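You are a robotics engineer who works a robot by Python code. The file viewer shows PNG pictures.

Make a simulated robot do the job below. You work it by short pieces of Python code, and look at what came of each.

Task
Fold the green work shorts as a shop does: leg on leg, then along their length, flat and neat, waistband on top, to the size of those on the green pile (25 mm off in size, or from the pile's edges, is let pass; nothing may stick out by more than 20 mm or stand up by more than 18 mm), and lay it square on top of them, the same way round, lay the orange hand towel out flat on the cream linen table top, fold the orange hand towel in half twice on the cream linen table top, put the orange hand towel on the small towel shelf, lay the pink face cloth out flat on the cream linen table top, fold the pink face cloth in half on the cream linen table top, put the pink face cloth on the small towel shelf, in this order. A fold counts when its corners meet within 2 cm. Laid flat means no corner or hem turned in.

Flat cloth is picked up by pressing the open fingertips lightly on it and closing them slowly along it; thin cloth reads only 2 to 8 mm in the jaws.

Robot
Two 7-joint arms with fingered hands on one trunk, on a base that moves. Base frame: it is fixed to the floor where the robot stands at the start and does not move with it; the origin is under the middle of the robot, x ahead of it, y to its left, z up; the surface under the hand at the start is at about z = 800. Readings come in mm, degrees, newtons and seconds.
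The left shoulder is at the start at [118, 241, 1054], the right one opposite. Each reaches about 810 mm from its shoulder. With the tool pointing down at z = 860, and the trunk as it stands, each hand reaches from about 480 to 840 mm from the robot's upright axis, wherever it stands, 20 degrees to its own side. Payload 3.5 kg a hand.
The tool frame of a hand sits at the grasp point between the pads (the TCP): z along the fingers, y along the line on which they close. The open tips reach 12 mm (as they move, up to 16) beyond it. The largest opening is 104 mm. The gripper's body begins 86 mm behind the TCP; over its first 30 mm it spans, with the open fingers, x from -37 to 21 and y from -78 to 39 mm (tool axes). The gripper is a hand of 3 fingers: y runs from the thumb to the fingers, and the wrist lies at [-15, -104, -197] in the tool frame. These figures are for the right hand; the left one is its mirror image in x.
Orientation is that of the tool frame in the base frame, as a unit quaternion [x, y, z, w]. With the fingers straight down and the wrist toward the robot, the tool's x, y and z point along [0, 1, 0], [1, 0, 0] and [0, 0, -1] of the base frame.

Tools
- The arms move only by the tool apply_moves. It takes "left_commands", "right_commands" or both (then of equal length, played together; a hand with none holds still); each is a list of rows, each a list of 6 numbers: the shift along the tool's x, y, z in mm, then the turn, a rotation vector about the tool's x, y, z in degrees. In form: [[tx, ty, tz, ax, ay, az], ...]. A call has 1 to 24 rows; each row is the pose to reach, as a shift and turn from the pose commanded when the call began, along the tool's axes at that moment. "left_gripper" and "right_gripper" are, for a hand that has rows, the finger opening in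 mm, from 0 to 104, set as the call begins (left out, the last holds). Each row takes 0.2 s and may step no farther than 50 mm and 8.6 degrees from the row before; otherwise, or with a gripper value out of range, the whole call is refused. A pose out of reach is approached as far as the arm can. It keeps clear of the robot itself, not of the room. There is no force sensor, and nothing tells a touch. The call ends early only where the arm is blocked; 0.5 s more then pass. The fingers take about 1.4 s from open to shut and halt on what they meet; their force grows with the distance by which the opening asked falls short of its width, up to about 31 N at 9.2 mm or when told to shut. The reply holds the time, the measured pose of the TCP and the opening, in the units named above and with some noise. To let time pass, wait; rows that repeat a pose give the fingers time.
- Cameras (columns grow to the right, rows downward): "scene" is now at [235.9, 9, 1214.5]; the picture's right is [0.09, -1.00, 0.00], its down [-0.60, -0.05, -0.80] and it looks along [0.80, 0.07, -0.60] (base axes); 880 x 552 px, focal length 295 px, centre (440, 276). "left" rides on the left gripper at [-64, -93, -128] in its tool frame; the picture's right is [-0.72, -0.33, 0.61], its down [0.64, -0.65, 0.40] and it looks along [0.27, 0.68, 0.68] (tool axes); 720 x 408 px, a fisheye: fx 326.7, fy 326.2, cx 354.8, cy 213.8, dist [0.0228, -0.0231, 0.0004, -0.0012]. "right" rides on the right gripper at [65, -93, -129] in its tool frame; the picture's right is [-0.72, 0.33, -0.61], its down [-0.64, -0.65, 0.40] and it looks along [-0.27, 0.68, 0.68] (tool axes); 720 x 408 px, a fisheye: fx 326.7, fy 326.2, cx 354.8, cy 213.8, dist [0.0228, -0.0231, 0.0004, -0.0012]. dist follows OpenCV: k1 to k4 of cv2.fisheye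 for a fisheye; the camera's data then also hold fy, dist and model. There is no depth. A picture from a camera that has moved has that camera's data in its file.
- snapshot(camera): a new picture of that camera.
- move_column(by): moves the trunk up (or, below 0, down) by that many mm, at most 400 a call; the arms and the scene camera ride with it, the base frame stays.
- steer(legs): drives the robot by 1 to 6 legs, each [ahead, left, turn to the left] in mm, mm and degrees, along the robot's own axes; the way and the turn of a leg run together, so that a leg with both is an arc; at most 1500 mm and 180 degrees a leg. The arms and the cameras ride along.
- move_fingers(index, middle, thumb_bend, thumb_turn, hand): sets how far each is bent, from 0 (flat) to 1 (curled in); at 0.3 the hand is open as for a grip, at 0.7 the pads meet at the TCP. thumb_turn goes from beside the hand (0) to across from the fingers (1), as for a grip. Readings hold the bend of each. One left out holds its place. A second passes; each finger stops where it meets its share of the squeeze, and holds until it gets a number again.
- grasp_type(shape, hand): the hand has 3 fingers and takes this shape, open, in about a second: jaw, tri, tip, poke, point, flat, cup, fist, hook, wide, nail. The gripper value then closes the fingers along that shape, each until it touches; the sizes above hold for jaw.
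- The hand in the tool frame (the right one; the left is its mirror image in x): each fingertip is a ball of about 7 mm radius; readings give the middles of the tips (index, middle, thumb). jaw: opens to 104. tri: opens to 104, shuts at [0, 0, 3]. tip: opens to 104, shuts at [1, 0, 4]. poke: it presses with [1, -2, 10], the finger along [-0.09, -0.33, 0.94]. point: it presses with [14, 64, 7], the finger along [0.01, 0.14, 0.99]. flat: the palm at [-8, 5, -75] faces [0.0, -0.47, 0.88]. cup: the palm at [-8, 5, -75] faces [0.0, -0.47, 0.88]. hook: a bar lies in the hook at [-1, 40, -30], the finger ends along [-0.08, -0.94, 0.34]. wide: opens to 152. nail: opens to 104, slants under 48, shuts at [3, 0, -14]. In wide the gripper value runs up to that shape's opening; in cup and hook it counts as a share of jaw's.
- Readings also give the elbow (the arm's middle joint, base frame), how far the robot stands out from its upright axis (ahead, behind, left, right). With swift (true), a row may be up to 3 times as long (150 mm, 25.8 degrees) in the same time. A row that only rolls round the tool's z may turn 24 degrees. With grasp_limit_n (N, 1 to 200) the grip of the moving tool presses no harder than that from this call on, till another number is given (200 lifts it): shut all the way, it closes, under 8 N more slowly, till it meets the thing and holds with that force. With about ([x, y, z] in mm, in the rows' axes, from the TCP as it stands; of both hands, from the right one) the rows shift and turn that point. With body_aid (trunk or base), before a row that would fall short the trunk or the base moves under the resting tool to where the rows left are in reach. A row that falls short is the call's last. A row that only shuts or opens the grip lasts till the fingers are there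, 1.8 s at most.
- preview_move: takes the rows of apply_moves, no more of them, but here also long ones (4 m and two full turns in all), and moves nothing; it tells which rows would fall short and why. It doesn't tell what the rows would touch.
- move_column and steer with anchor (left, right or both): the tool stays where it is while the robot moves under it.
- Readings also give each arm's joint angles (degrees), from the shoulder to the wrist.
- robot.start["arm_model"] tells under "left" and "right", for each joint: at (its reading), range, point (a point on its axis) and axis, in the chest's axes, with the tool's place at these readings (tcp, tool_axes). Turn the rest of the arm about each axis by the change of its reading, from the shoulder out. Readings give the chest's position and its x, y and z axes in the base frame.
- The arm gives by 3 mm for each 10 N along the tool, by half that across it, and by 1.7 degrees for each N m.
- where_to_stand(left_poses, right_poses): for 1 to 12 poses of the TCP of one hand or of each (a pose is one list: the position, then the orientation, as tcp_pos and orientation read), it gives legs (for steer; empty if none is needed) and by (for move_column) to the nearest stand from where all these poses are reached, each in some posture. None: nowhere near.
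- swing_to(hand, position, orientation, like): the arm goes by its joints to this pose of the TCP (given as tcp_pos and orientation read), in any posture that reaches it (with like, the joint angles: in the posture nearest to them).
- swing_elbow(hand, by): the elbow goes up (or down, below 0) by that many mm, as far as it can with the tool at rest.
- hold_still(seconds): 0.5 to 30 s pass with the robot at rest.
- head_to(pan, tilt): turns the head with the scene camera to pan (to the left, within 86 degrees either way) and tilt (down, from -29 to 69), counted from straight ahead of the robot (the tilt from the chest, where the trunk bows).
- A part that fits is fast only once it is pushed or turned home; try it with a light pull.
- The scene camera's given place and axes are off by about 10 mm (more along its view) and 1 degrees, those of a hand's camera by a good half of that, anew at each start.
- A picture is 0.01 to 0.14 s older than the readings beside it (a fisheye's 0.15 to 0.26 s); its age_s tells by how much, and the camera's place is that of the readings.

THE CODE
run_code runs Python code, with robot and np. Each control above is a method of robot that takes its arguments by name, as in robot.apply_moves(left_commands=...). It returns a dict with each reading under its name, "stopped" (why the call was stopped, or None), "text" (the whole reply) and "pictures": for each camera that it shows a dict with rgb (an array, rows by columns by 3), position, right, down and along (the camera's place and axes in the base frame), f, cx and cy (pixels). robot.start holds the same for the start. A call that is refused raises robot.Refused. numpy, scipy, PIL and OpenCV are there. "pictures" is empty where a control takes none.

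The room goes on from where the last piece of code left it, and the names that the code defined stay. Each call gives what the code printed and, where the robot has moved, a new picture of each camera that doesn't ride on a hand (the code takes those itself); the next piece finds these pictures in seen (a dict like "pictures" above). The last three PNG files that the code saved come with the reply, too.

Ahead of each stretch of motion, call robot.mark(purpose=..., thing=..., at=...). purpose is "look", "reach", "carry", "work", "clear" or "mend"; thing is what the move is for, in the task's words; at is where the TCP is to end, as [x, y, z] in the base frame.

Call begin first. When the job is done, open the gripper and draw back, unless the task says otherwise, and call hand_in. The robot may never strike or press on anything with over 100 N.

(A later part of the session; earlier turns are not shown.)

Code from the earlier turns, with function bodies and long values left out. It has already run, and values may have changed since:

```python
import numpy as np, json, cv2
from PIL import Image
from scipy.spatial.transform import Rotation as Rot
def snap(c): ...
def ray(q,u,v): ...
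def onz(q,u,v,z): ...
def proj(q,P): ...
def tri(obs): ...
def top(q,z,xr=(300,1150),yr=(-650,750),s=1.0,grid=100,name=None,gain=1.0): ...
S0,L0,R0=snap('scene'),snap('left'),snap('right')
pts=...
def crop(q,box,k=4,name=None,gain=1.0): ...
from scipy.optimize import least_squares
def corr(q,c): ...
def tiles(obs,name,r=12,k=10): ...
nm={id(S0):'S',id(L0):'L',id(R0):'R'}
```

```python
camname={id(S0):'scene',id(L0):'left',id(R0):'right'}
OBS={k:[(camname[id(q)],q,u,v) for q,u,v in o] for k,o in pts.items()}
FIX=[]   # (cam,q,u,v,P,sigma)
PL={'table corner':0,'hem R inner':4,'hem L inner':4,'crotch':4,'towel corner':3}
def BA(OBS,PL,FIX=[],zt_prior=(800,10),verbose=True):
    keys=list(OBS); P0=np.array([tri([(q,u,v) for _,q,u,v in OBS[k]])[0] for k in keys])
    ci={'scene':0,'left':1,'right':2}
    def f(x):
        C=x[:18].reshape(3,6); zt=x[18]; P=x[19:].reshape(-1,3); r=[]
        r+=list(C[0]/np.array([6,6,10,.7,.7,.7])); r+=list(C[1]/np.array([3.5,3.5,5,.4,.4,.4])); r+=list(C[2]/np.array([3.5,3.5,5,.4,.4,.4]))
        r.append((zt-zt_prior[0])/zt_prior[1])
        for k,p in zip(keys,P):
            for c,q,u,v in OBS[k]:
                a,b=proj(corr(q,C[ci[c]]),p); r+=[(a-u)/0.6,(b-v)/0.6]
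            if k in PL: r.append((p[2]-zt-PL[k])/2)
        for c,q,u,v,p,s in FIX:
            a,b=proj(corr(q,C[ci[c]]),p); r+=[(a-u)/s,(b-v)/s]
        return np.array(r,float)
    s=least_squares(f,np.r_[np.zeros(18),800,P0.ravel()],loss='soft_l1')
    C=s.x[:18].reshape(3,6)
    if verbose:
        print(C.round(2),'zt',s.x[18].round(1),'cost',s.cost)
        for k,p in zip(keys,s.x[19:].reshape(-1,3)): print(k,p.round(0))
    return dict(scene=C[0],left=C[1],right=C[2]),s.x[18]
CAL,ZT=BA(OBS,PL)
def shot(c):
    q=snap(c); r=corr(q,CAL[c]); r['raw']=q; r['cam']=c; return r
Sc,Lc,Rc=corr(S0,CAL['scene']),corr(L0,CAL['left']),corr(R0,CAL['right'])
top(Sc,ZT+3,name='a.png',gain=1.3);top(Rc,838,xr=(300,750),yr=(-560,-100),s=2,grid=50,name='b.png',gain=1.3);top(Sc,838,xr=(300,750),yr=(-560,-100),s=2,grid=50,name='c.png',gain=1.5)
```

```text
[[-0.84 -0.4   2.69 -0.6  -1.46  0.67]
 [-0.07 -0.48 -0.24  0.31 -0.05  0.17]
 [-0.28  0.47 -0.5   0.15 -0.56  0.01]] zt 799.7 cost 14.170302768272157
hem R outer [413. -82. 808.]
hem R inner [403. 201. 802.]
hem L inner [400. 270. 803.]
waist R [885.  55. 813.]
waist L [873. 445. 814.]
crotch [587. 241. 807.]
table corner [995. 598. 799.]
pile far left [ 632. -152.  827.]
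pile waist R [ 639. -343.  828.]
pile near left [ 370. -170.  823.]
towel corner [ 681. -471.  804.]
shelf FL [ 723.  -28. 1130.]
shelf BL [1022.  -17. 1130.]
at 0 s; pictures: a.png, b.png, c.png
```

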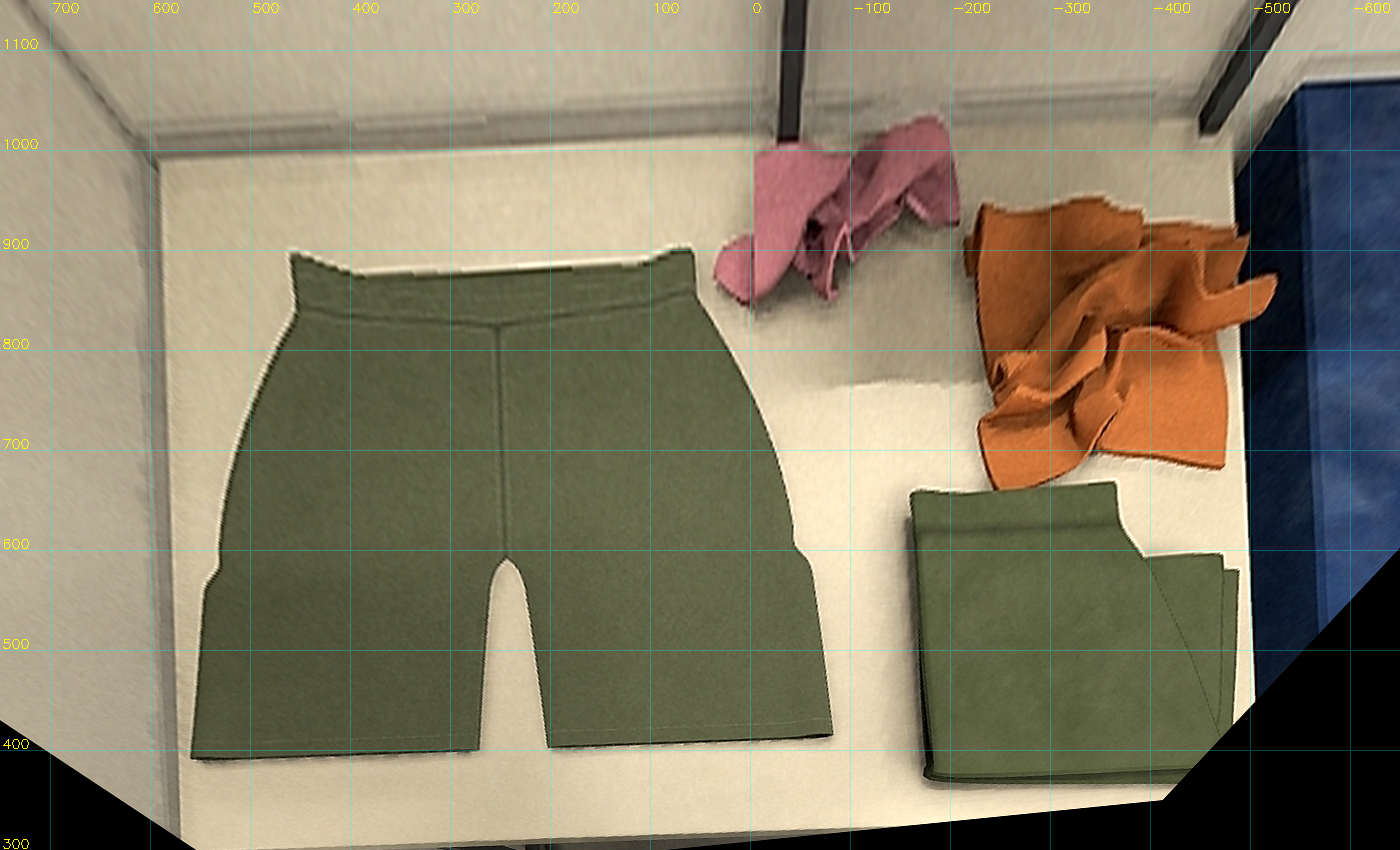

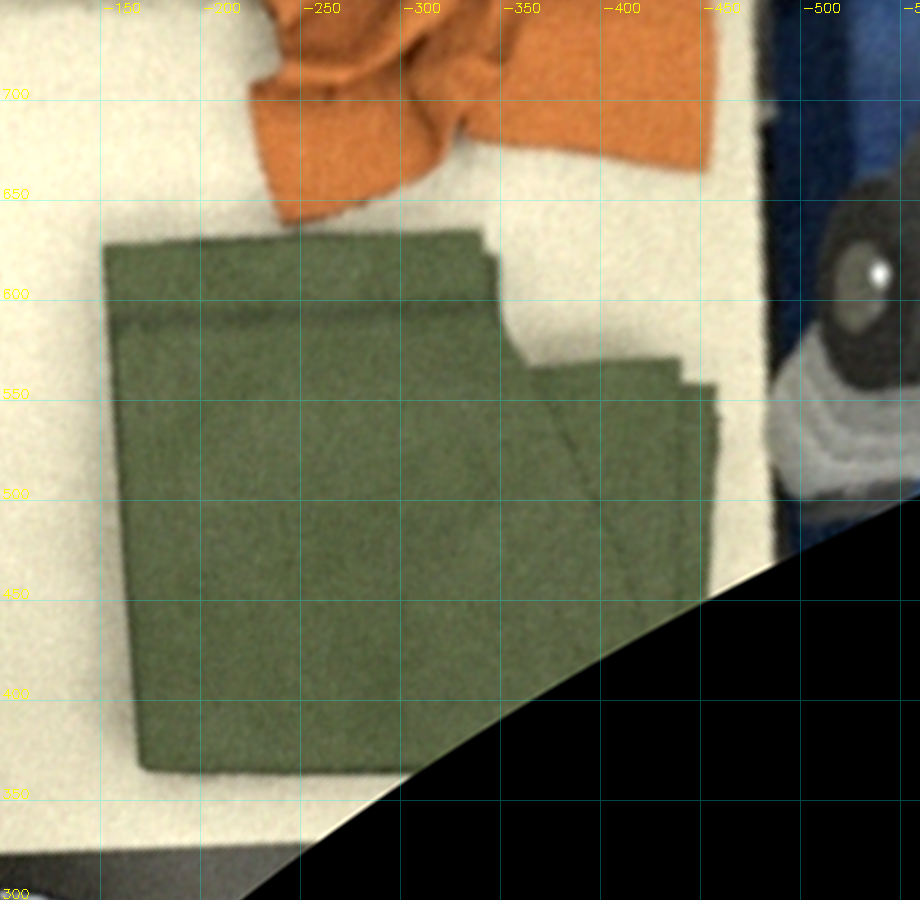

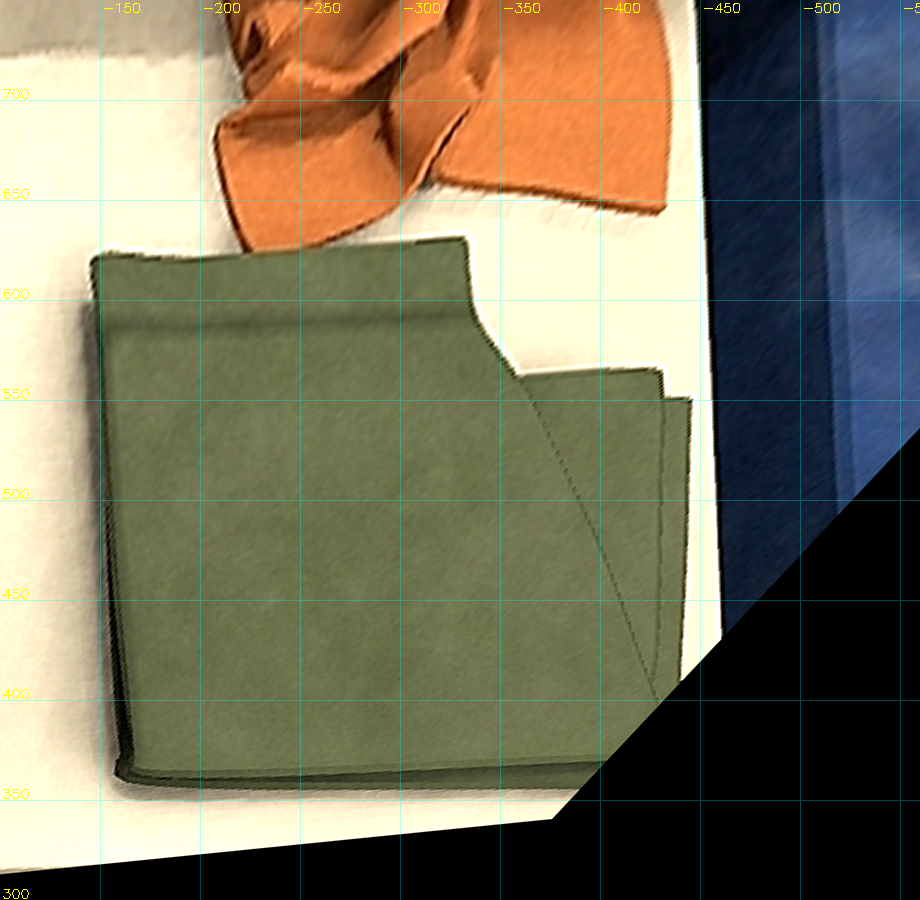

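```python
import time
AM=robot.start['arm_model']
def fk_chest(h,ang):
    m=AM[h]; R=np.eye(3); t=np.zeros(3); P=[];A=[]
    for i in range(7):
        a=np.array(m['axis'][i]); a=a/np.linalg.norm(a); p=np.array(m['point'][i])
        P.append(R@p+t); A.append(R@a)
        Ri=Rot.from_rotvec(a*np.radians(ang[i]-m['at'][i])).as_matrix()
        t=t+R@(p-Ri@p); R=R@Ri
    return R@np.array(m['tcp'])+t, R@np.array(m['tool_axes']).T, np.array(P), np.array(A)
def fk(h,ang,ch):
    cp,cR=ch; p,R,P,A=fk_chest(h,ang); return cR@p+cp,cR@R,P@cR.T+cp,A@cR.T
def chest_of(r): return np.array(r['chest position']),np.array(r['chest axes']).T
ST=dict(robot.start)
for h in ['left','right']:
    p,R,P,A=fk(h,ST[h+'_joint angles'],chest_of(ST)); print(p.round(),R.round(2),P.round())
def ori(yaw=0,pitch=0,roll=0):
    # yaw: tool y heading from +x (deg). pitch>0: fingers lean toward tool +y (forward). roll: about horizontal tool-y dir
    R0_=np.array([[0,1,0],[1,0,0],[0,0,-1.]]).T
    return (Rot.from_euler('z',yaw,degrees=True)*Rot.from_euler('x',roll,degrees=True)*Rot.from_euler('y',-pitch,degrees=True)).as_matrix()@R0_
def pose(p,R): return [float(v) for v in p]+[float(v) for v in Rot.from_matrix(R).as_quat()]
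print(ori(0,30).round(2))
for lp,rp in [([pose([412,540,805],ori(60))],[pose([860,432,805],ori(60))]),
              ([pose([432,-64,815],ori(60,30))],[pose([872,72,815],ori(60,30))]),
              ([pose([412,540,805],ori(60)),pose([432,-64,815],ori(60,30))],[pose([860,432,805],ori(60)),pose([872,72,815],ori(60,30))]),
              ([pose([960,240,805],ori(0))],None)]:
    try:
        kw=dict(left_poses=lp); 
        if rp: kw['right_poses']=rp
        r=robot.where_to_stand(**kw); print(r['text'])
    except Exception as e: print('ERR',e)
```

```text
[ 502.  241. 1346.] [[-0.  1.  0.]
 [ 1.  0. -0.]
 [-0.  0. -1.]] [[ 118.  174. 1054.]
 [ 118.  240. 1054.]
 [ 164.  273. 1124.]
 [ 273.  322. 1301.]
 [ 319.  319. 1383.]
 [ 397.  256. 1543.]
 [ 431.  256. 1499.]]
[ 468. -250. 1358.] [[-0.  1.  0.]
 [ 1.  0.  0.]
 [ 0.  0. -1.]] [[ 118. -174. 1054.]
 [ 118. -240. 1054.]
 [ 155. -277. 1128.]
 [ 245. -336. 1311.]
 [ 286. -332. 1395.]
 [ 363. -265. 1555.]
 [ 396. -265. 1511.]]
[[ 0.    0.87  0.5 ]
 [ 1.    0.    0.  ]
 [ 0.    0.5  -0.87]]
legs: [[150.0, 300.0, 0.0], [0.0, 0.0, 60.0]]
by: 100.0
legs: [[225.0, -75.0, 0.0], [0.0, 0.0, 90.0]]
by: 100.0
legs: [[225.0, 0.0, 0.0], [0.0, 0.0, 90.0]]
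by: 100.0
legs: [[225.0, 0.0, 0.0], [0.0, 0.0, -30.0]]
by: 100.0
at 0 s; pictures: scene
```

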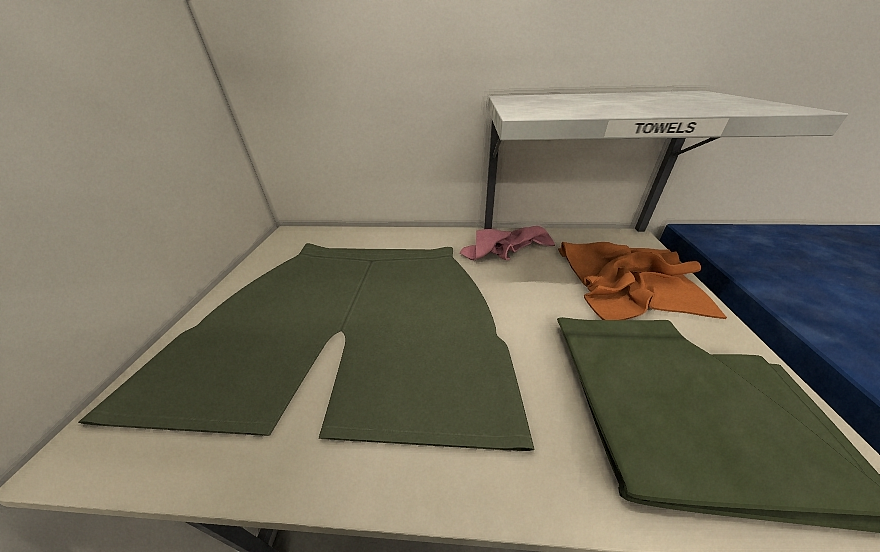

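```python
robot.mark(purpose='look',thing='green pile and table edge',at=[502,240,1346])
r=robot.head_to(pan=-8,tilt=52); ST.update(r); print(r['text'])
S1=shot('scene'); print(S1['position'],S1['along'])
crop(S1,(0,0,880,552),2,'a.png',1.5)
top(S1,827,xr=(300,750),yr=(-560,-100),s=2,grid=50,name='b.png',gain=1.4)
```

```text
time_s: 1.2
left_tcp_pos: [501.9, 240.5, 1345.6]
left_orientation: [0.707, 0.707, 0.0, 0.0]
left_opening: 103.5
left_shape: jaw
left_bend: [0.3, 0.3, 0.3, 0.97]
left_fingertips: [[-5.8, 58.6, 3.1], [11.3, 59.7, 3.4], [0.4, -59.4, 2.2]]
left_joint angles: [162.9, 20.9, -80.2, 40.8, 89.8, -115.1, 21.6]
left_elbow: [273.0, 321.0, 1301.0]
right_tcp_pos: [468.2, -250.1, 1357.8]
right_orientation: [0.706, 0.708, 0.001, 0.0]
right_opening: 103.5
right_shape: jaw
right_bend: [0.3, 0.3, 0.3, 0.97]
right_fingertips: [[6.4, 57.9, 2.6], [-11.1, 58.5, 3.9], [0.0, -59.4, 2.2]]
right_joint angles: [169.6, 23.9, -89.3, 44.5, -80.4, 115.2, -157.1]
right_elbow: [245.0, -336.0, 1311.0]
trunk travel left (down, up): [-153.0, 601.0]
robot x, y, heading: [-1.1, 1.6, -0.2]
stands out: [580.0, 240.0, 390.0, 400.0]
chest position: [98.7, 0.0, 1059.1]
chest axes: [[0.9616, 0.0, -0.2743], [0.0, 1.0, 0.0], [0.2743, 0.0, 0.9616]]
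head pan, tilt: [-7.9, 52.1]
[ 222.76935619  -11.03915596 1187.92233433] [ 0.60409076 -0.05829107 -0.79480369]
at 1 s; pictures: scene, a.png, b.png
```

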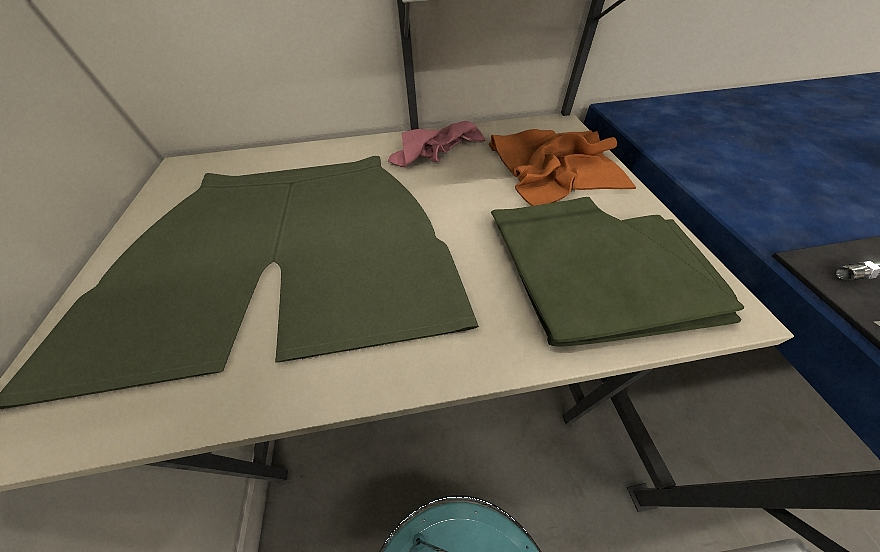

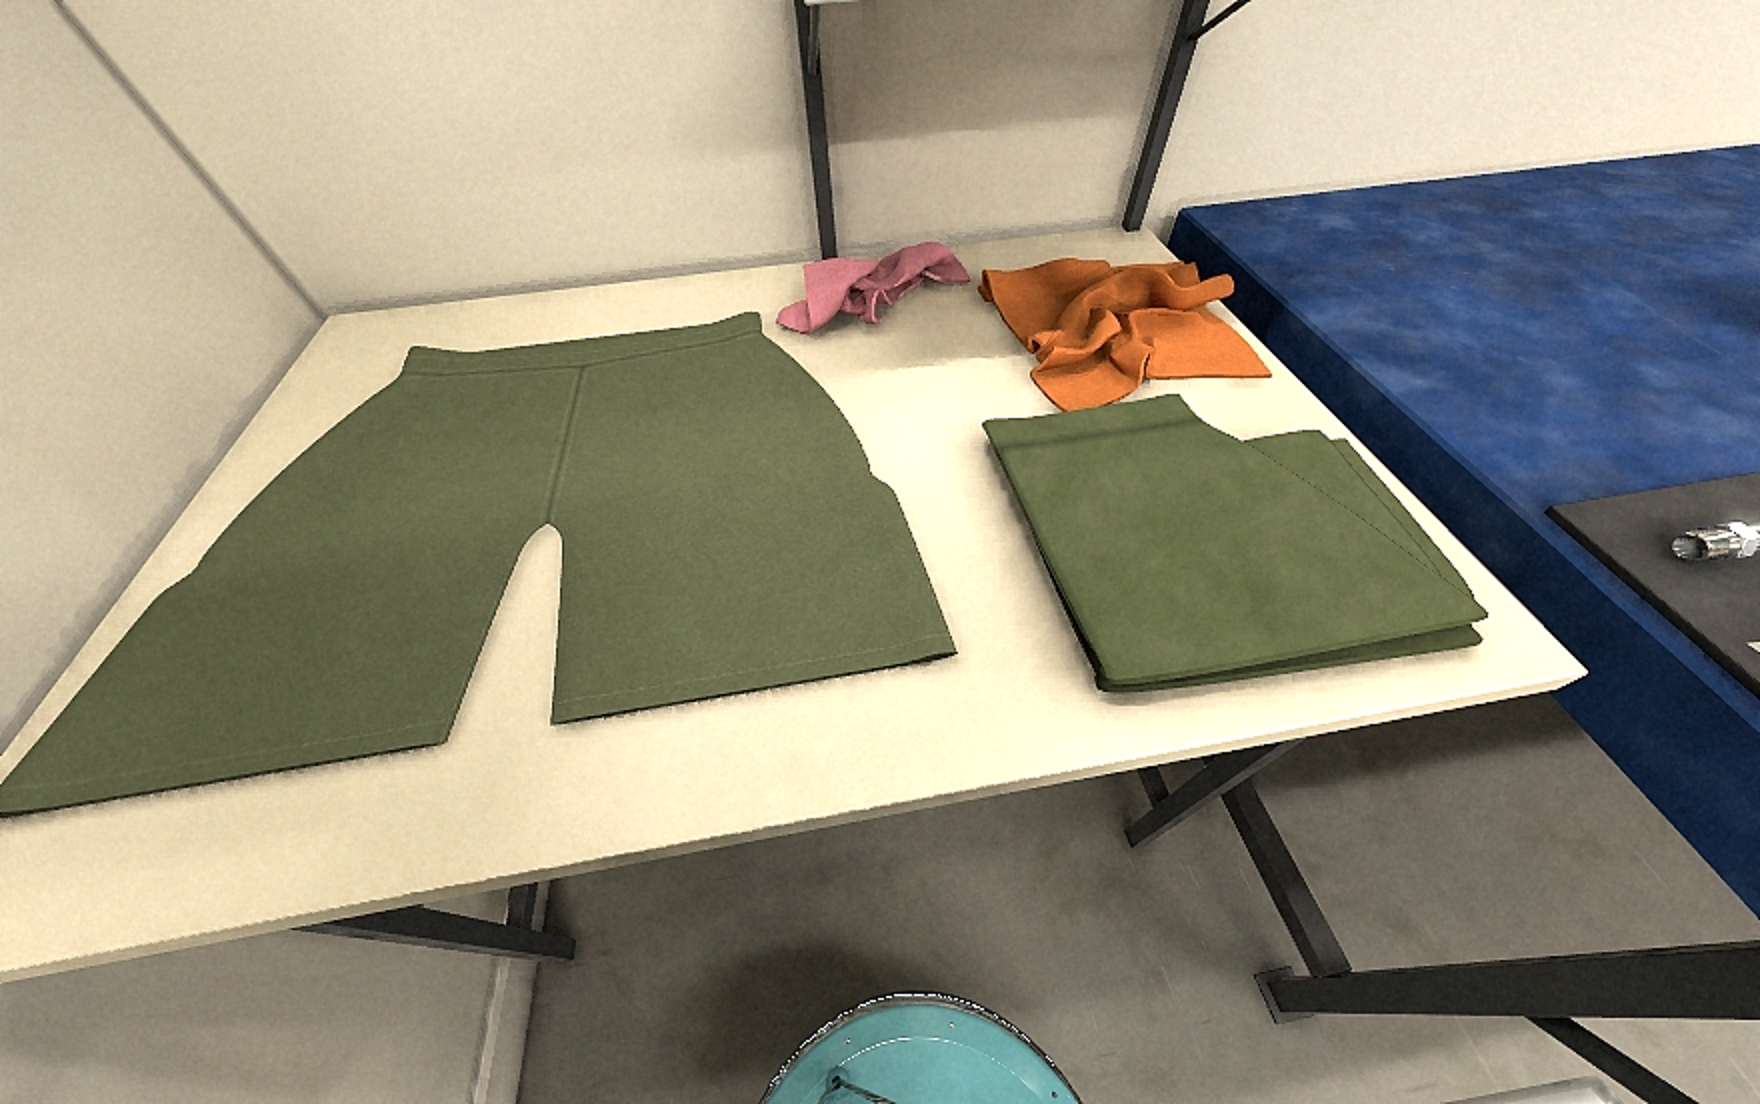

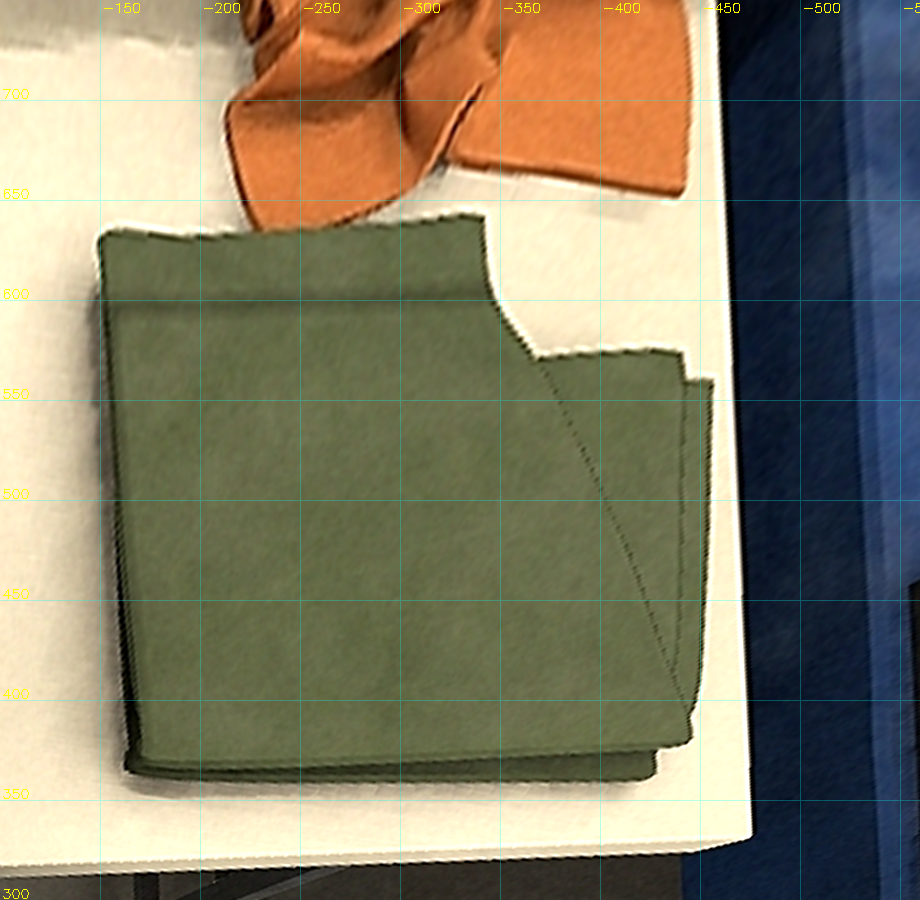

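```python
for x in [800,850,900,950,1000,1050,1100,1200]:
    r=robot.where_to_stand(left_poses=[pose([x,240,805],ori(0))],right_poses=[pose([x,-0,805],ori(0))]); print(x,r['text'].replace('\n',' '))
for y in [500,700,900]:
    r=robot.where_to_stand(right_poses=[pose([500,y,905],ori(0))]); print(y,r['text'].replace('\n',' '))
for z in [0,100,200,300]:
    print(z,[onz(S1,u/2,v/2,z).round() for u,v in [(920,993),(763,1100),(1080,1100)]])
print([onz(S1,u/2,v/2,0).round() for u,v in [(1275,995),(1130,840),(570,950),(530,1000)]])
print([onz(S1,u/2,v/2,800).round() for u,v in [(1587,672),(0,972),(1148,230),(327,317)]])
```

```text
800 legs: [[225.0, 75.0, 0.0]] by: 100.0
850 legs: [[225.0, 75.0, 0.0]] by: 100.0
900 legs: [[225.0, 75.0, 0.0]] by: 100.0
950 legs: None by: None
1000 legs: None by: None
1050 legs: None by: None
1100 legs: None by: None
1200 legs: None by: None
500 legs: [[0.0, 300.0, 0.0], [0.0, 0.0, 15.0]] by: 0.0
700 legs: [[0.0, 300.0, 0.0], [0.0, 0.0, 60.0]] by: 0.0
900 legs: [[150.0, 300.0, 0.0], [0.0, 0.0, 90.0]] by: 0.0
0 [array([230., -44.,   0.]), array([135., 209.,   0.]), array([  74., -256.,    0.])]
100 [array([229., -41., 100.]), array([142., 191., 100.]), array([  87., -235.,  100.])]
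200 [array([229., -39., 200.]), array([150., 172., 200.]), array([  99., -215.,  200.])]
300 [array([228., -36., 300.]), array([157., 154., 300.]), array([ 112., -194.,  300.])]
[array([ 153., -602.,    0.]), array([ 400., -463.,    0.]), array([366., 532.,   0.]), array([304., 585.,   0.])]
[array([ 340., -509.,  800.]), array([302., 482., 800.]), array([1016., -479.,  800.]), array([988., 594., 800.])]
at 1 s; pictures: scene
```

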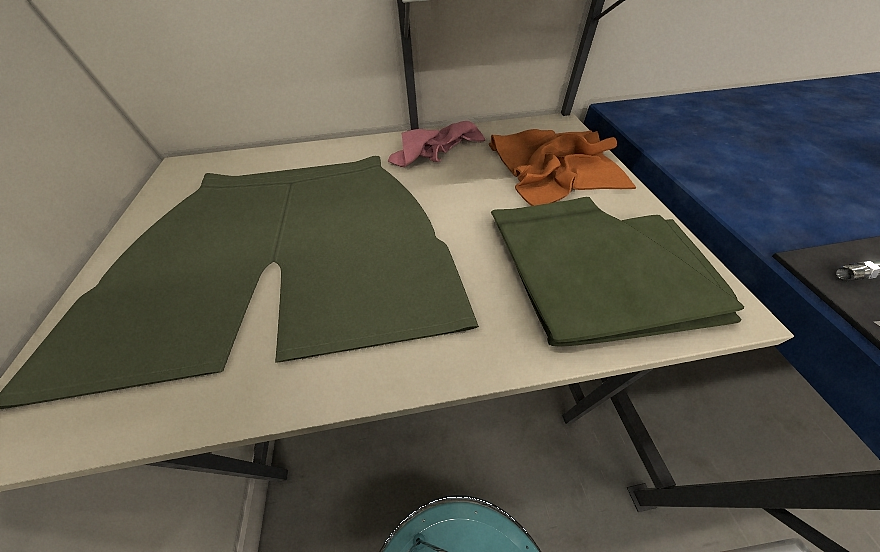

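```python
def Rz(a): return Rot.from_euler('z',a,degrees=True).as_matrix()
def chest_at(x,y,hd,z=1159,bow=0):
    R=Rz(hd)@Rot.from_euler('y',bow,degrees=True).as_matrix()
    return np.array([x,y,z])+Rz(hd)@np.array([360*np.sin(np.radians(bow)),0,0]),R
def ik(h,p,R,ch,q0,wq=0.02,extra=None,qref=None):
    lo,hi=np.array(AM[h]['range']).T; q0=np.clip(np.array(q0,float),lo+1,hi-1); qref=q0 if qref is None else qref
    def f(q):
        pp,RR,P,A=fk(h,q,ch)
        r=[pp-p,np.degrees(Rot.from_matrix(RR@R.T).as_rotvec())*3,wq*(q-qref)]
        if extra: r.append(extra(P,pp,q))
        return np.concatenate(r)
    s=least_squares(f,q0,bounds=(lo,hi),max_nfev=60)
    pp,RR,P,A=fk(h,s.x,ch)
    return s.x,np.linalg.norm(pp-p),np.degrees(Rot.from_matrix(RR@R.T).magnitude()),P
QN=np.array([20,25,-10,70,0,0,0.])
for h in ['left','right']:
    ch=chest_at(0,0,0); sg=1 if h=='left' else -1
    for q in [[0,0,0,2,0,0,0],[0,0,0,90,0,0,0],[30,20,0,60,0,0,0]]:
        p,R,P,A=fk(h,q,ch); print(h,q,p.round(),R.T.round(2).tolist(),P[3].round(),P[5].round())
    for q0 in [QN,[20,25,-10,70,90,-40,0],[20,25,-10,70,-90,40,-100],[20,25,-10,70,-90,40,100]]:
        q,e,a,P=ik(h,np.array([480,sg*150,810]),ori(0),ch,q0); print('   ',q.round(),round(e,1),round(a,1),P[3].round())
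```

```text
left [0, 0, 0, 2, 0, 0, 0] [  2. 225. 357.] [[-0.0, 1.0, -0.0], [0.82, 0.0, -0.57], [-0.57, -0.0, -0.82]] [ 49. 240. 857.] [ 30. 240. 578.]
left [0, 0, 0, 90, 0, 0, 0] [548. 225. 793.] [[-0.0, 1.0, -0.0], [0.6, 0.0, 0.8], [0.8, -0.0, -0.6]] [ 49. 240. 857.] [327. 240. 829.]
left [30, 20, 0, 60, 0, 0, 0] [679. 434. 875.] [[-0.17, 0.94, 0.3], [0.61, -0.13, 0.78], [0.77, 0.31, -0.55]] [187. 344. 928.] [460. 400. 908.]
    [ 17.   1. -15. 106.  -4. -87.  15.] 0.0 0.0 [137. 237. 880.]
    [ 26.  19. -33. 106.   9. -86.  36.] 0.0 0.0 [168. 325. 909.]
    [  39.   32.  -54.  106. -160.   81. -125.] 0.0 0.0 [203. 381. 963.]
    [  15.   -1.    1.  106. -164.   82.  172.] 15.3 17.4 [124. 233. 874.]
right [0, 0, 0, 2, 0, 0, 0] [   2. -225.  357.] [[0.0, 1.0, 0.0], [0.82, 0.0, -0.57], [-0.57, 0.0, -0.82]] [  49. -241.  857.] [  30. -240.  578.]
right [0, 0, 0, 90, 0, 0, 0] [ 548. -225.  793.] [[0.0, 1.0, 0.0], [0.6, -0.0, 0.8], [0.8, 0.0, -0.6]] [  49. -241.  857.] [ 327. -240.  829.]
right [30, 20, 0, 60, 0, 0, 0] [ 679. -434.  875.] [[0.17, 0.94, -0.3], [0.61, 0.13, 0.78], [0.77, -0.31, -0.55]] [ 187. -344.  928.] [ 460. -400.  908.]
    [ 18.   1. -15. 106.  -4. -87.  15.] 0.0 0.0 [ 137. -237.  880.]
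    [ 26.  19. -33. 106.   9. -86.  36.] 0.0 0.0 [ 168. -325.  909.]
    [  39.   32.  -54.  106. -160.   81. -125.] 0.0 0.0 [ 203. -381.  963.]
    [  15.   -1.    1.  106. -164.   82.  172.] 15.3 17.4 [ 124. -233.  874.]
at 1 s; pictures: none, as the robot has not moved
```

```python
def wall_y(x): return 594-(988-x)*0.033
def back_x(y): return 995+(598-y)*0.031
def front_x(y): return 302+(482-y)*0.037
def clear_pts(h,P,p,R,ch):
    # sample points with radius
    sg=-1 if h=='left' else 1
    pts=[]
    for t in np.linspace(0,1,5): pts.append((P[1]+(P[3]-P[1])*t,52,'ua'))
    for t in np.linspace(0.2,1,5): pts.append((P[3]+(P[5]-P[3])*t,45,'fa'))
    pts.append((p+R@np.array([-8*sg,-60,-140]),42,'hand')); pts.append((p+R@np.array([-5*sg,-20,-90]),40,'hand'))
    pts.append((p+R@np.array([65*sg,-98,-135]),28,'cam'))
    return pts
def room_clear(pt,r):
    d={'wall':wall_y(pt[0])-pt[1]-r,'back':back_x(pt[1])-pt[0]-r}
    dx=max(front_x(pt[1])-pt[0],0); dz=max(pt[2]-800,0); d['table']=np.hypot(dx,dz)-r
    # shelf (table-aligned)
    q=Rz(-2)@(pt-np.array([723,-28,1130])); 
    dd=np.array([max(-q[0],q[0]-300,0),max(q[1],-520-q[1],0),max(q[2],-32-q[2],0)]); d['shelf']=np.linalg.norm(dd)-r
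    return d
def self_clear(pt,r,ch):
    q=ch[1].T@(pt-ch[0]); z=np.clip(q[2],-360,20)
    ry=np.interp(z,[-360,-200,0],[70,100,140]); rx=np.interp(z,[-360,-200,0],[70,90,110])
    a=np.arctan2(q[1],q[0]); rr=1/np.hypot(np.cos(a)/rx,np.sin(a)/ry)
    return np.hypot(max(np.hypot(q[0],q[1])-rr,0),q[2]-z)-r
def evalq(h,q,ch):
    p,R,P,A=fk(h,q,ch); out={}
    for i,(pt,r,n) in enumerate(clear_pts(h,P,p,R,ch)):
        for k,v in room_clear(pt,r).items(): out[k]=min(out.get(k,1e9),v)
        if i>1: out['self']=min(out.get('self',1e9),self_clear(pt,r,ch))
    lo,hi=np.array(AM[h]['range']).T; out['lim']=min((q-lo).min(),(hi-q).min())
    return out
def bestik(h,p,R,ch,q0=None):
    p=np.array(p,float)
    lo,hi=np.array(AM[h]['range']).T
    def extra(P,pp,q):
        e=P[3]; 
        return np.array([0.05*max(0,110-(wall_y(e[0])-e[1])),0.05*max(0,130-room_clear(e,0)['table']),0.05*max(0,110-self_clear(e,0,ch)),0.05*max(0,100-self_clear((e+P[5])/2,0,ch)),*(0.1*np.maximum(0,12-np.minimum(q-lo,hi-q)))])
    q,e,a,P=ik(h,p,R,ch,[30,20,-30,80,10,-70,20] if q0 is None else q0,wq=0.01,extra=extra)
    return q,e,a,P
def show(h,p,R,ch,q0=None):
    q,e,a,P=bestik(h,p,R,ch,q0); ev=evalq(h,q,ch)
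    print(' ',h[0],q.round().astype(int),'err',round(e),round(a),'elb',P[3].round().astype(int),{k:int(v) for k,v in ev.items() if v<120}); return q
for b in [(190,150,45),(190,150,55),(170,170,60),(190,100,60),(150,150,70)]:
    ch=chest_at(*b); print(b)
    show('left',[425,538,808],ori(85),ch); show('right',[850,438,812],ori(85),ch);show('right',[850,438,812],ori(70),ch)
print('end')
for b in [(190,-250,45),(190,-280,55),(170,-300,60),(190,-300,70),(150,-300,70),(150,-200,45)]:
    ch=chest_at(*b); print(b)
    show('left',[445,-65,815],ori(80,25),ch);show('left',[445,-65,815],ori(50,10,25),ch); show('right',[862,62,818],ori(80,30),ch)
```

```text
(190, 150, 45)
  l [  17  -10  -28  102  -36 -103   55] err 0 0 elb [158 366 884] {'wall': 16, 'table': 58, 'self': 58, 'lim': 11}
  r [ 70  11 -15  11  49 -54 -60] err 11 4 elb [ 613  164 1081] {'table': 64, 'lim': 9}
  r [ 69   9 -11  12  38 -50 -42] err 2 1 elb [ 608  170 1080] {'back': 115, 'table': 62, 'lim': 9}
(190, 150, 55)
  l [  26  -10  -40   92  -26 -103   62] err 0 0 elb [145 385 903] {'wall': 16, 'table': 58, 'self': 63, 'lim': 11}
  r [ 55  24  -9  36  49 -67 -50] err 0 0 elb [ 637  159 1025] {'back': 102, 'table': 62, 'lim': 34}
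  r [ 48  27 -14  51  43 -63 -24] err 0 0 elb [632 135 999] {'back': 112, 'table': 62, 'lim': 48}
(170, 170, 60)
  l [  34  -12  -52   83  -17 -103   72] err 0 0 elb [133 418 927] {'wall': 16, 'table': 58, 'self': 62, 'lim': 11}
  r [ 47  34  -5  45  53 -70 -49] err 0 0 elb [ 633  163 1009] {'back': 102, 'table': 62, 'lim': 42}
  r [ 41  36  -9  57  47 -65 -25] err 0 0 elb [629 139 990] {'back': 112, 'table': 62, 'lim': 50}
(190, 100, 60)
  l [ 39  -4 -49  81  -9 -98  70] err 0 0 elb [133 391 939] {'wall': 16, 'table': 57, 'self': 85, 'lim': 16}
  r [ 61  24  -7  25  46 -62 -52] err 0 0 elb [ 641  158 1051] {'back': 102, 'table': 62, 'lim': 22}
  r [ 51  27 -14  44  41 -60 -24] err 0 0 elb [ 637  131 1012] {'back': 112, 'table': 62, 'lim': 42}
(150, 150, 70)
  l [ 56 -17 -76  62  13 -92  87] err 0 0 elb [ 121  431 1007] {'wall': 16, 'table': 58, 'self': 60, 'lim': 5}
  r [ 38  43   4  48  57 -70 -49] err 0 0 elb [ 633  164 1006] {'back': 102, 'table': 62, 'lim': 44}
  r [ 31  45   2  60  51 -64 -24] err 0 0 elb [629 139 990] {'back': 112, 'table': 62, 'lim': 50}
end
(190, -250, 45)
  l [  10  -18  -72   89  -63 -115   81] err 0 0 elb [ 159 -107  886] {'table': 48, 'self': -17, 'lim': 0}
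  l [  17  -15  -71   95  -45 -115   45] err 0 0 elb [175 -74 891] {'table': 54, 'self': 12, 'lim': 0}
  r [ 61  13  -3  12  83 -44 -91] err 4 1 elb [ 614 -262 1044] {'table': 47, 'shelf': 55, 'lim': 9}
(190, -280, 55)
  l [  20  -17  -80   87  -48 -115   84] err 0 0 elb [ 157 -107  898] {'table': 48, 'self': 6, 'lim': 0}
  l [  32  -14  -82   92  -25 -115   54] err 0 0 elb [176 -59 918] {'table': 54, 'self': 44, 'lim': 0}
  r [ 47  19  11  37  68 -49 -74] err 0 0 elb [ 613 -277  985] {'back': 117, 'table': 45, 'shelf': 89, 'lim': 34}
(170, -300, 60)
  l [  33  -20  -88   80  -30 -115   93] err 0 0 elb [158 -97 930] {'table': 48, 'self': 36, 'lim': 0}
  l [  33  -18  -81   84  -23 -108   51] err 0 0 elb [156 -88 930] {'table': 54, 'self': 40, 'lim': 4}
  r [ 51  23  16  27  68 -49 -81] err 0 0 elb [ 613 -268 1006] {'back': 117, 'table': 45, 'shelf': 77, 'lim': 25}
(190, -300, 70)
  l [  41  -23 -100   81  -17 -115  100] err 0 0 elb [163 -87 953] {'table': 48, 'self': 32, 'lim': 0}
  l [  44  -21  -95   85   -6 -107   61] err 0 0 elb [161 -70 962] {'table': 54, 'self': 41, 'lim': 2}
  r [ 24  32  18  60  72 -47 -60] err 0 0 elb [ 625 -301  942] {'back': 117, 'table': 45, 'shelf': 114, 'lim': 55}
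(150, -300, 70)
  l [  31  -23  -90   78  -32 -103   90] err 11 5 elb [ 113 -120  930] {'table': 47, 'self': 19, 'lim': 0}
  l [ 40 -23 -90  79 -11 -99  57] err 9 4 elb [126 -86 956] {'table': 54, 'self': 34, 'lim': 0}
  r [ 36  34  21  41  74 -51 -74] err 0 0 elb [ 605 -267  977] {'back': 117, 'table': 45, 'shelf': 95, 'lim': 38}
(150, -200, 45)
  l [  15  -23  -78   80  -55 -115   89] err 10 5 elb [149 -64 903] {'table': 45, 'self': -17, 'lim': 0}
  l [  24  -23  -77   82  -36 -115   55] err 4 2 elb [175 -38 917] {'table': 52, 'self': 14, 'lim': 0}
  r [ 61  20 -11  11  93 -47 -93] err 9 3 elb [ 589 -238 1045] {'table': 49, 'shelf': 59, 'lim': 9}
at 1 s; pictures: none, as the robot has not moved
```

```python
import itertools
def score(h,p,R,ch):
    q,e,a,P=bestik(h,p,R,ch); ev=evalq(h,q,ch)
    return min(ev['self']-10,ev['lim']*3,ev['wall']*4,ev['table']+10,ev['shelf'],60)-10*e-10*a
t=time.time(); res=[]
for x,y,hd,z in itertools.product([130,190],[-320,-260,-200],[35,50,65],[1159,1240]):
    ch=chest_at(x,y,hd,z)
    s1=score('left',[445,-65,815],ori(55,10,20),ch); s2=score('right',[862,62,818],ori(75,25),ch)
    res.append((round(min(s1,s2)),round(s1),round(s2),x,y,hd,z))
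res.sort(reverse=True); print(time.time()-t); [print(r) for r in res[:14]]
```

```text
5.996574640274048
(23, 23, 32, 190, -320, 65, 1240)
(20, 20, 60, 190, -320, 65, 1159)
(1, 1, 60, 190, -260, 65, 1240)
(0, 0, 60, 190, -260, 65, 1159)
(-1, -1, 51, 190, -200, 50, 1240)
(-2, -2, 60, 190, -260, 50, 1159)
(-38, -38, 60, 190, -200, 50, 1159)
(-49, -40, -49, 190, -200, 35, 1159)
(-83, -83, -41, 130, -320, 65, 1159)
(-94, 20, -94, 190, -320, 50, 1159)
(-108, -108, 60, 190, -200, 65, 1240)
(-111, 13, -111, 190, -260, 50, 1240)
(-163, -163, 60, 190, -200, 65, 1159)
(-166, -166, -11, 130, -200, 50, 1159)
at 1 s; pictures: none, as the robot has not moved
```

```python
res=[]
for x,y,hd,z in itertools.product([190,215],[-290,-260],[45,52,58,65],[1159,1200,1240]):
    ch=chest_at(x,y,hd,z)
    s1=score('left',[445,-62,815],ori(55,10,20),ch); s2=score('right',[858,62,818],ori(75,25),ch)
    res.append((round(min(s1,s2)),round(s1),round(s2),x,y,hd,z))
res.sort(reverse=True); [print(r) for r in res[:10]]
for b in [(200,-280,58,1200),(200,-280,58,1240)]:
    ch=chest_at(*b); print(b)
    show('left',[445,-62,815],ori(55,10,20),ch);show('left',[445,-62,815],ori(60,15,25),ch); show('right',[858,62,818],ori(75,25),ch)
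for b in [(190,130,58,1200),(190,130,58,1240),(190,80,58,1200),(190,160,58,1240)]:
    ch=chest_at(*b); print(b)
    show('left',[425,535,808],ori(105),ch); show('right',[850,438,812],ori(80),ch)
print(ori(55,10,20)[:,2],ori(55,10,20)[:,1])
```

```text
(28, 28, 60, 215, -290, 65, 1240)
(26, 26, 55, 215, -290, 58, 1240)
(21, 21, 60, 190, -290, 58, 1200)
(18, 18, 60, 190, -290, 52, 1159)
(18, 18, 54, 190, -260, 58, 1240)
(17, 17, 60, 215, -290, 65, 1200)
(16, 16, 60, 190, -290, 65, 1240)
(16, 16, 60, 190, -290, 65, 1200)
(13, 13, 60, 215, -260, 58, 1240)
(12, 12, 60, 215, -260, 65, 1240)
(200, -280, 58, 1200)
  l [  34  -12  -89   88  -16 -111   69] err 0 0 elb [172 -46 962] {'table': 56, 'self': 47, 'lim': 3}
  l [  36  -17  -93   81  -18 -115   71] err 0 0 elb [189 -59 971] {'table': 51, 'self': 44, 'lim': 0}
  r [ 37  22   2  47  65 -41 -58] err 0 0 elb [ 614 -291  995] {'table': 51, 'shelf': 79, 'lim': 45}
(200, -280, 58, 1240)
  l [  35  -12  -94   82  -13 -106   76] err 0 0 elb [ 172  -45 1003] {'table': 56, 'self': 50, 'lim': 8}
  l [  36  -17  -99   74  -13 -110   79] err 0 0 elb [ 192  -60 1013] {'table': 51, 'self': 44, 'lim': 5}
  r [ 41  19   9  32  70 -38 -76] err 0 0 elb [ 612 -268 1046] {'table': 51, 'shelf': 49, 'lim': 30}
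(190, 130, 58, 1200)
  l [  35  -12  -48   71  -20 -104   88] err 0 0 elb [163 385 972] {'wall': 21, 'table': 58, 'self': 63, 'lim': 10}
  r [ 53  24  -8  31  47 -58 -47] err 0 0 elb [ 633  158 1057] {'back': 109, 'table': 62, 'lim': 29}
(190, 130, 58, 1240)
  l [ 34 -12 -50  64 -18 -98  93] err 0 0 elb [ 162  382 1010] {'wall': 21, 'table': 58, 'self': 63, 'lim': 11}
  r [ 59  21  -6  12  50 -48 -60] err 3 1 elb [ 631  180 1120] {'back': 112, 'table': 63, 'lim': 9}
(190, 80, 58, 1200)
  l [ 40 -11 -44  63 -17 -98  86] err 0 0 elb [168 356 988] {'wall': 21, 'table': 58, 'self': 71, 'lim': 12}
  r [ 64  18  -8  11  45 -47 -53] err 10 3 elb [ 625  152 1101] {'table': 64, 'lim': 9}
(190, 160, 58, 1240)
  l [  32  -12  -54   67  -18 -101   96] err 0 0 elb [ 159  403 1004] {'wall': 21, 'table': 58, 'self': 60, 'lim': 11}
  r [ 47  26  -6  32  51 -55 -51] err 0 0 elb [ 630  168 1076] {'back': 109, 'table': 62, 'lim': 30}
[-0.17630964  0.33543862 -0.92541658] [0.61351292 0.77264191 0.16317591]
at 1 s; pictures: none, as the robot has not moved
```

```python
def upd(r,keys=()):
    ST.update({k:v for k,v in r.items() if k!='pictures'}); 
    if r.get('stopped'): print('STOPPED',r['stopped'])
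    return r
def meas(h): return np.array(ST[h+'_tcp_pos'],float),Rot.from_quat(ST[h+'_orientation']).as_matrix()
CMD={}
def sync(hs=('left','right')):
    for h in hs:
        p,R=meas(h); CMD[h]=(p,R)
def status(hs=('left','right')):
    for h in hs:
        p,R=meas(h); s=f"{h[0]} p {p.round(1)} open {ST[h+'_opening']} q {np.round(ST[h+'_joint angles']).astype(int)} elb {ST[h+'_elbow']}"
        if h in CMD: s+=f" dev {(p-CMD[h][0]).round(1)} {np.degrees(Rot.from_matrix(R@CMD[h][1].T).magnitude()):.1f}deg"
        print(s); print('   tips',ST[h+'_fingertips'])
    print('t',ST['time_s'],'base',ST['robot x, y, heading'],'chest',ST['chest position'],'head',ST['head pan, tilt'])
robot.mark(purpose='reach',thing='green work shorts',at=[425,535,860])
r=upd(robot.move_column(by=150)); print(r['text']); sync()
```

```text
time_s: 3.5
left_tcp_pos: [480.6, 241.4, 1509.3]
left_orientation: [0.707, 0.707, 0.011, 0.012]
left_opening: 103.5
left_shape: jaw
left_bend: [0.3, 0.3, 0.3, 0.97]
left_fingertips: [[-5.8, 58.6, 3.1], [11.3, 59.7, 3.4], [0.4, -59.4, 2.2]]
left_joint angles: [153.6, 7.4, -69.4, 13.0, 71.5, -111.9, 5.2]
left_elbow: [224.0, 253.0, 1464.0]
right_tcp_pos: [469.5, -249.4, 1506.6]
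right_orientation: [0.706, 0.708, 0.0, 0.0]
right_opening: 103.5
right_shape: jaw
right_bend: [0.3, 0.3, 0.3, 0.97]
right_fingertips: [[6.4, 57.9, 2.6], [-11.1, 58.5, 3.9], [0.0, -59.4, 2.2]]
right_joint angles: [155.5, 11.8, -85.9, 19.5, -90.7, 112.4, -171.7]
right_elbow: [221.0, -274.0, 1463.0]
trunk travel left (down, up): [-303.0, 451.0]
robot x, y, heading: [-1.0, 1.6, -0.2]
stands out: [560.0, 240.0, 330.0, 340.0]
chest position: [45.8, 0.3, 1208.6]
chest axes: [[0.9921, 0.0, -0.1258], [0.0, 1.0, -0.0003], [0.1258, 0.0003, 0.9921]]
head pan, tilt: [-7.9, 52.1]
the left hand was carried 21.0 mm aside
at 4 s; pictures: scene
```

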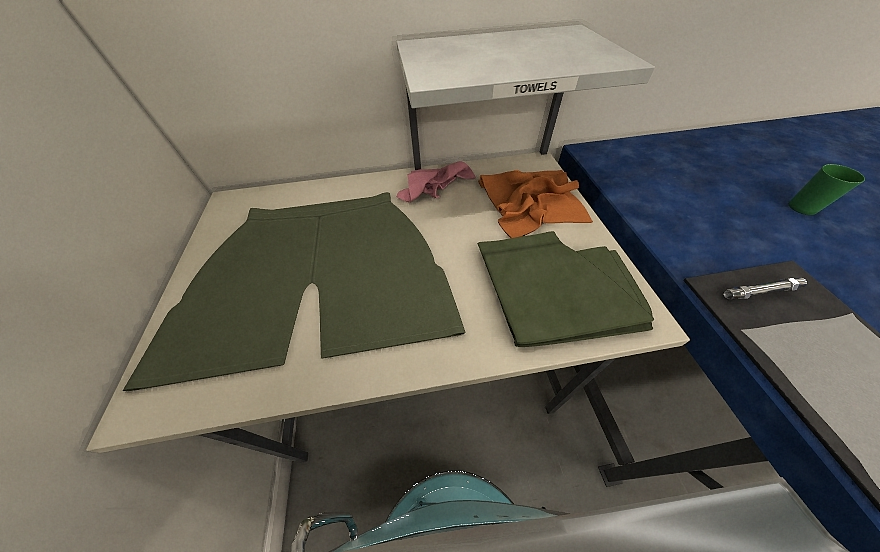

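```python
def chest_at(x,y,hd,z=1208.6):
    bow=max(0,7.23+(1208.6-z)*0.0580)
    R=Rz(hd)@Rot.from_euler('y',bow,degrees=True).as_matrix()
    return np.array([x,y,z])+Rz(hd)@np.array([362*np.sin(np.radians(bow)),0,0]),R
S2=shot('scene'); L2=shot('left'); R2=shot('right')
crop(S2,(0,0,880,552),2,'a.png',1.4)
for b in [(190,-290,52),(190,-290,45),(170,-290,52),(160,-290,58),(190,-290,58),(190,-290,65)]:
    ch=chest_at(*b); print(b)
    show('left',[445,-62,815],ori(55,10,20),ch); show('right',[858,62,818],ori(75,25),ch)
for b in [(180,110,52),(170,110,58),(180,80,58),(180,130,45)]:
    ch=chest_at(*b); print(b)
    show('left',[425,535,808],ori(105),ch); show('right',[850,438,812],ori(80),ch)
crop(L2,(0,0,720,408),2,'b.png',1.2)
```

```text
(190, -290, 52)
  l [  28  -10  -81   94  -33 -113   61] err 0 0 elb [171 -55 935] {'table': 56, 'self': 42, 'lim': 2}
  r [ 44  18  -2  49  64 -41 -58] err 0 0 elb [ 614 -292  994] {'table': 51, 'shelf': 79, 'lim': 41}
(190, -290, 45)
  l [  22   -7  -73   98  -41 -113   58] err 0 0 elb [170 -61 922] {'table': 56, 'self': 41, 'lim': 1}
  r [ 56   8   1  30  63 -40 -72] err 0 0 elb [ 610 -274 1032] {'table': 51, 'shelf': 58, 'lim': 28}
(170, -290, 52)
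  l [  28  -13  -79   89  -34 -110   61] err 0 0 elb [164 -65 940] {'table': 56, 'self': 46, 'lim': 4}
  r [ 50  17   3  39  65 -42 -67] err 0 0 elb [ 604 -272 1013] {'table': 51, 'shelf': 69, 'lim': 36}
(160, -290, 58)
  l [  34  -18  -85   81  -26 -108   65] err 0 0 elb [161 -64 960] {'table': 56, 'self': 40, 'lim': 4}
  r [ 43  24   7  46  67 -44 -63] err 0 0 elb [ 601 -273  999] {'table': 51, 'shelf': 78, 'lim': 44}
(190, -290, 58)
  l [  34  -13  -88   90  -24 -112   66] err 0 0 elb [173 -47 951] {'table': 56, 'self': 43, 'lim': 2}
  r [ 35  26   1  59  66 -40 -51] err 0 0 elb [ 620 -301  980] {'table': 51, 'shelf': 87, 'lim': 48}
(190, -290, 65)
  l [  42  -18  -97   85  -13 -111   72] err 0 0 elb [175 -40 976] {'table': 56, 'self': 44, 'lim': 4}
  r [ 24  31   9  67  67 -40 -48] err 0 0 elb [ 625 -307  971] {'table': 51, 'shelf': 91, 'lim': 54}
(180, 110, 52)
  l [  29  -12  -35   84  -36 -105   79] err 0 0 elb [173 361 944] {'wall': 21, 'table': 58, 'self': 60, 'lim': 9}
  r [ 62  18 -11  29  46 -57 -48] err 0 0 elb [ 635  158 1063] {'back': 109, 'table': 62, 'lim': 27}
(170, 110, 58)
  l [  38  -13  -48   73  -23 -105   88] err 0 0 elb [163 387 969] {'wall': 21, 'table': 58, 'self': 64, 'lim': 9}
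  r [ 54  27  -9  41  49 -60 -44] err 0 0 elb [ 636  150 1041] {'back': 109, 'table': 62, 'lim': 39}
(180, 80, 58)
  l [  40  -10  -45   73  -22 -103   85] err 0 0 elb [166 371 970] {'wall': 21, 'table': 58, 'self': 71, 'lim': 12}
  r [ 59  23 -10  33  47 -57 -44] err 0 0 elb [ 641  148 1055] {'back': 109, 'table': 62, 'lim': 31}
(180, 130, 45)
  l [  21  -13  -28   94  -44 -106   75] err 0 0 elb [179 354 929] {'wall': 21, 'table': 57, 'self': 53, 'lim': 9}
  r [ 72   9 -10  12  45 -50 -57] err 3 1 elb [ 627  174 1103] {'back': 113, 'table': 62, 'lim': 9}
at 4 s; pictures: a.png, b.png
```

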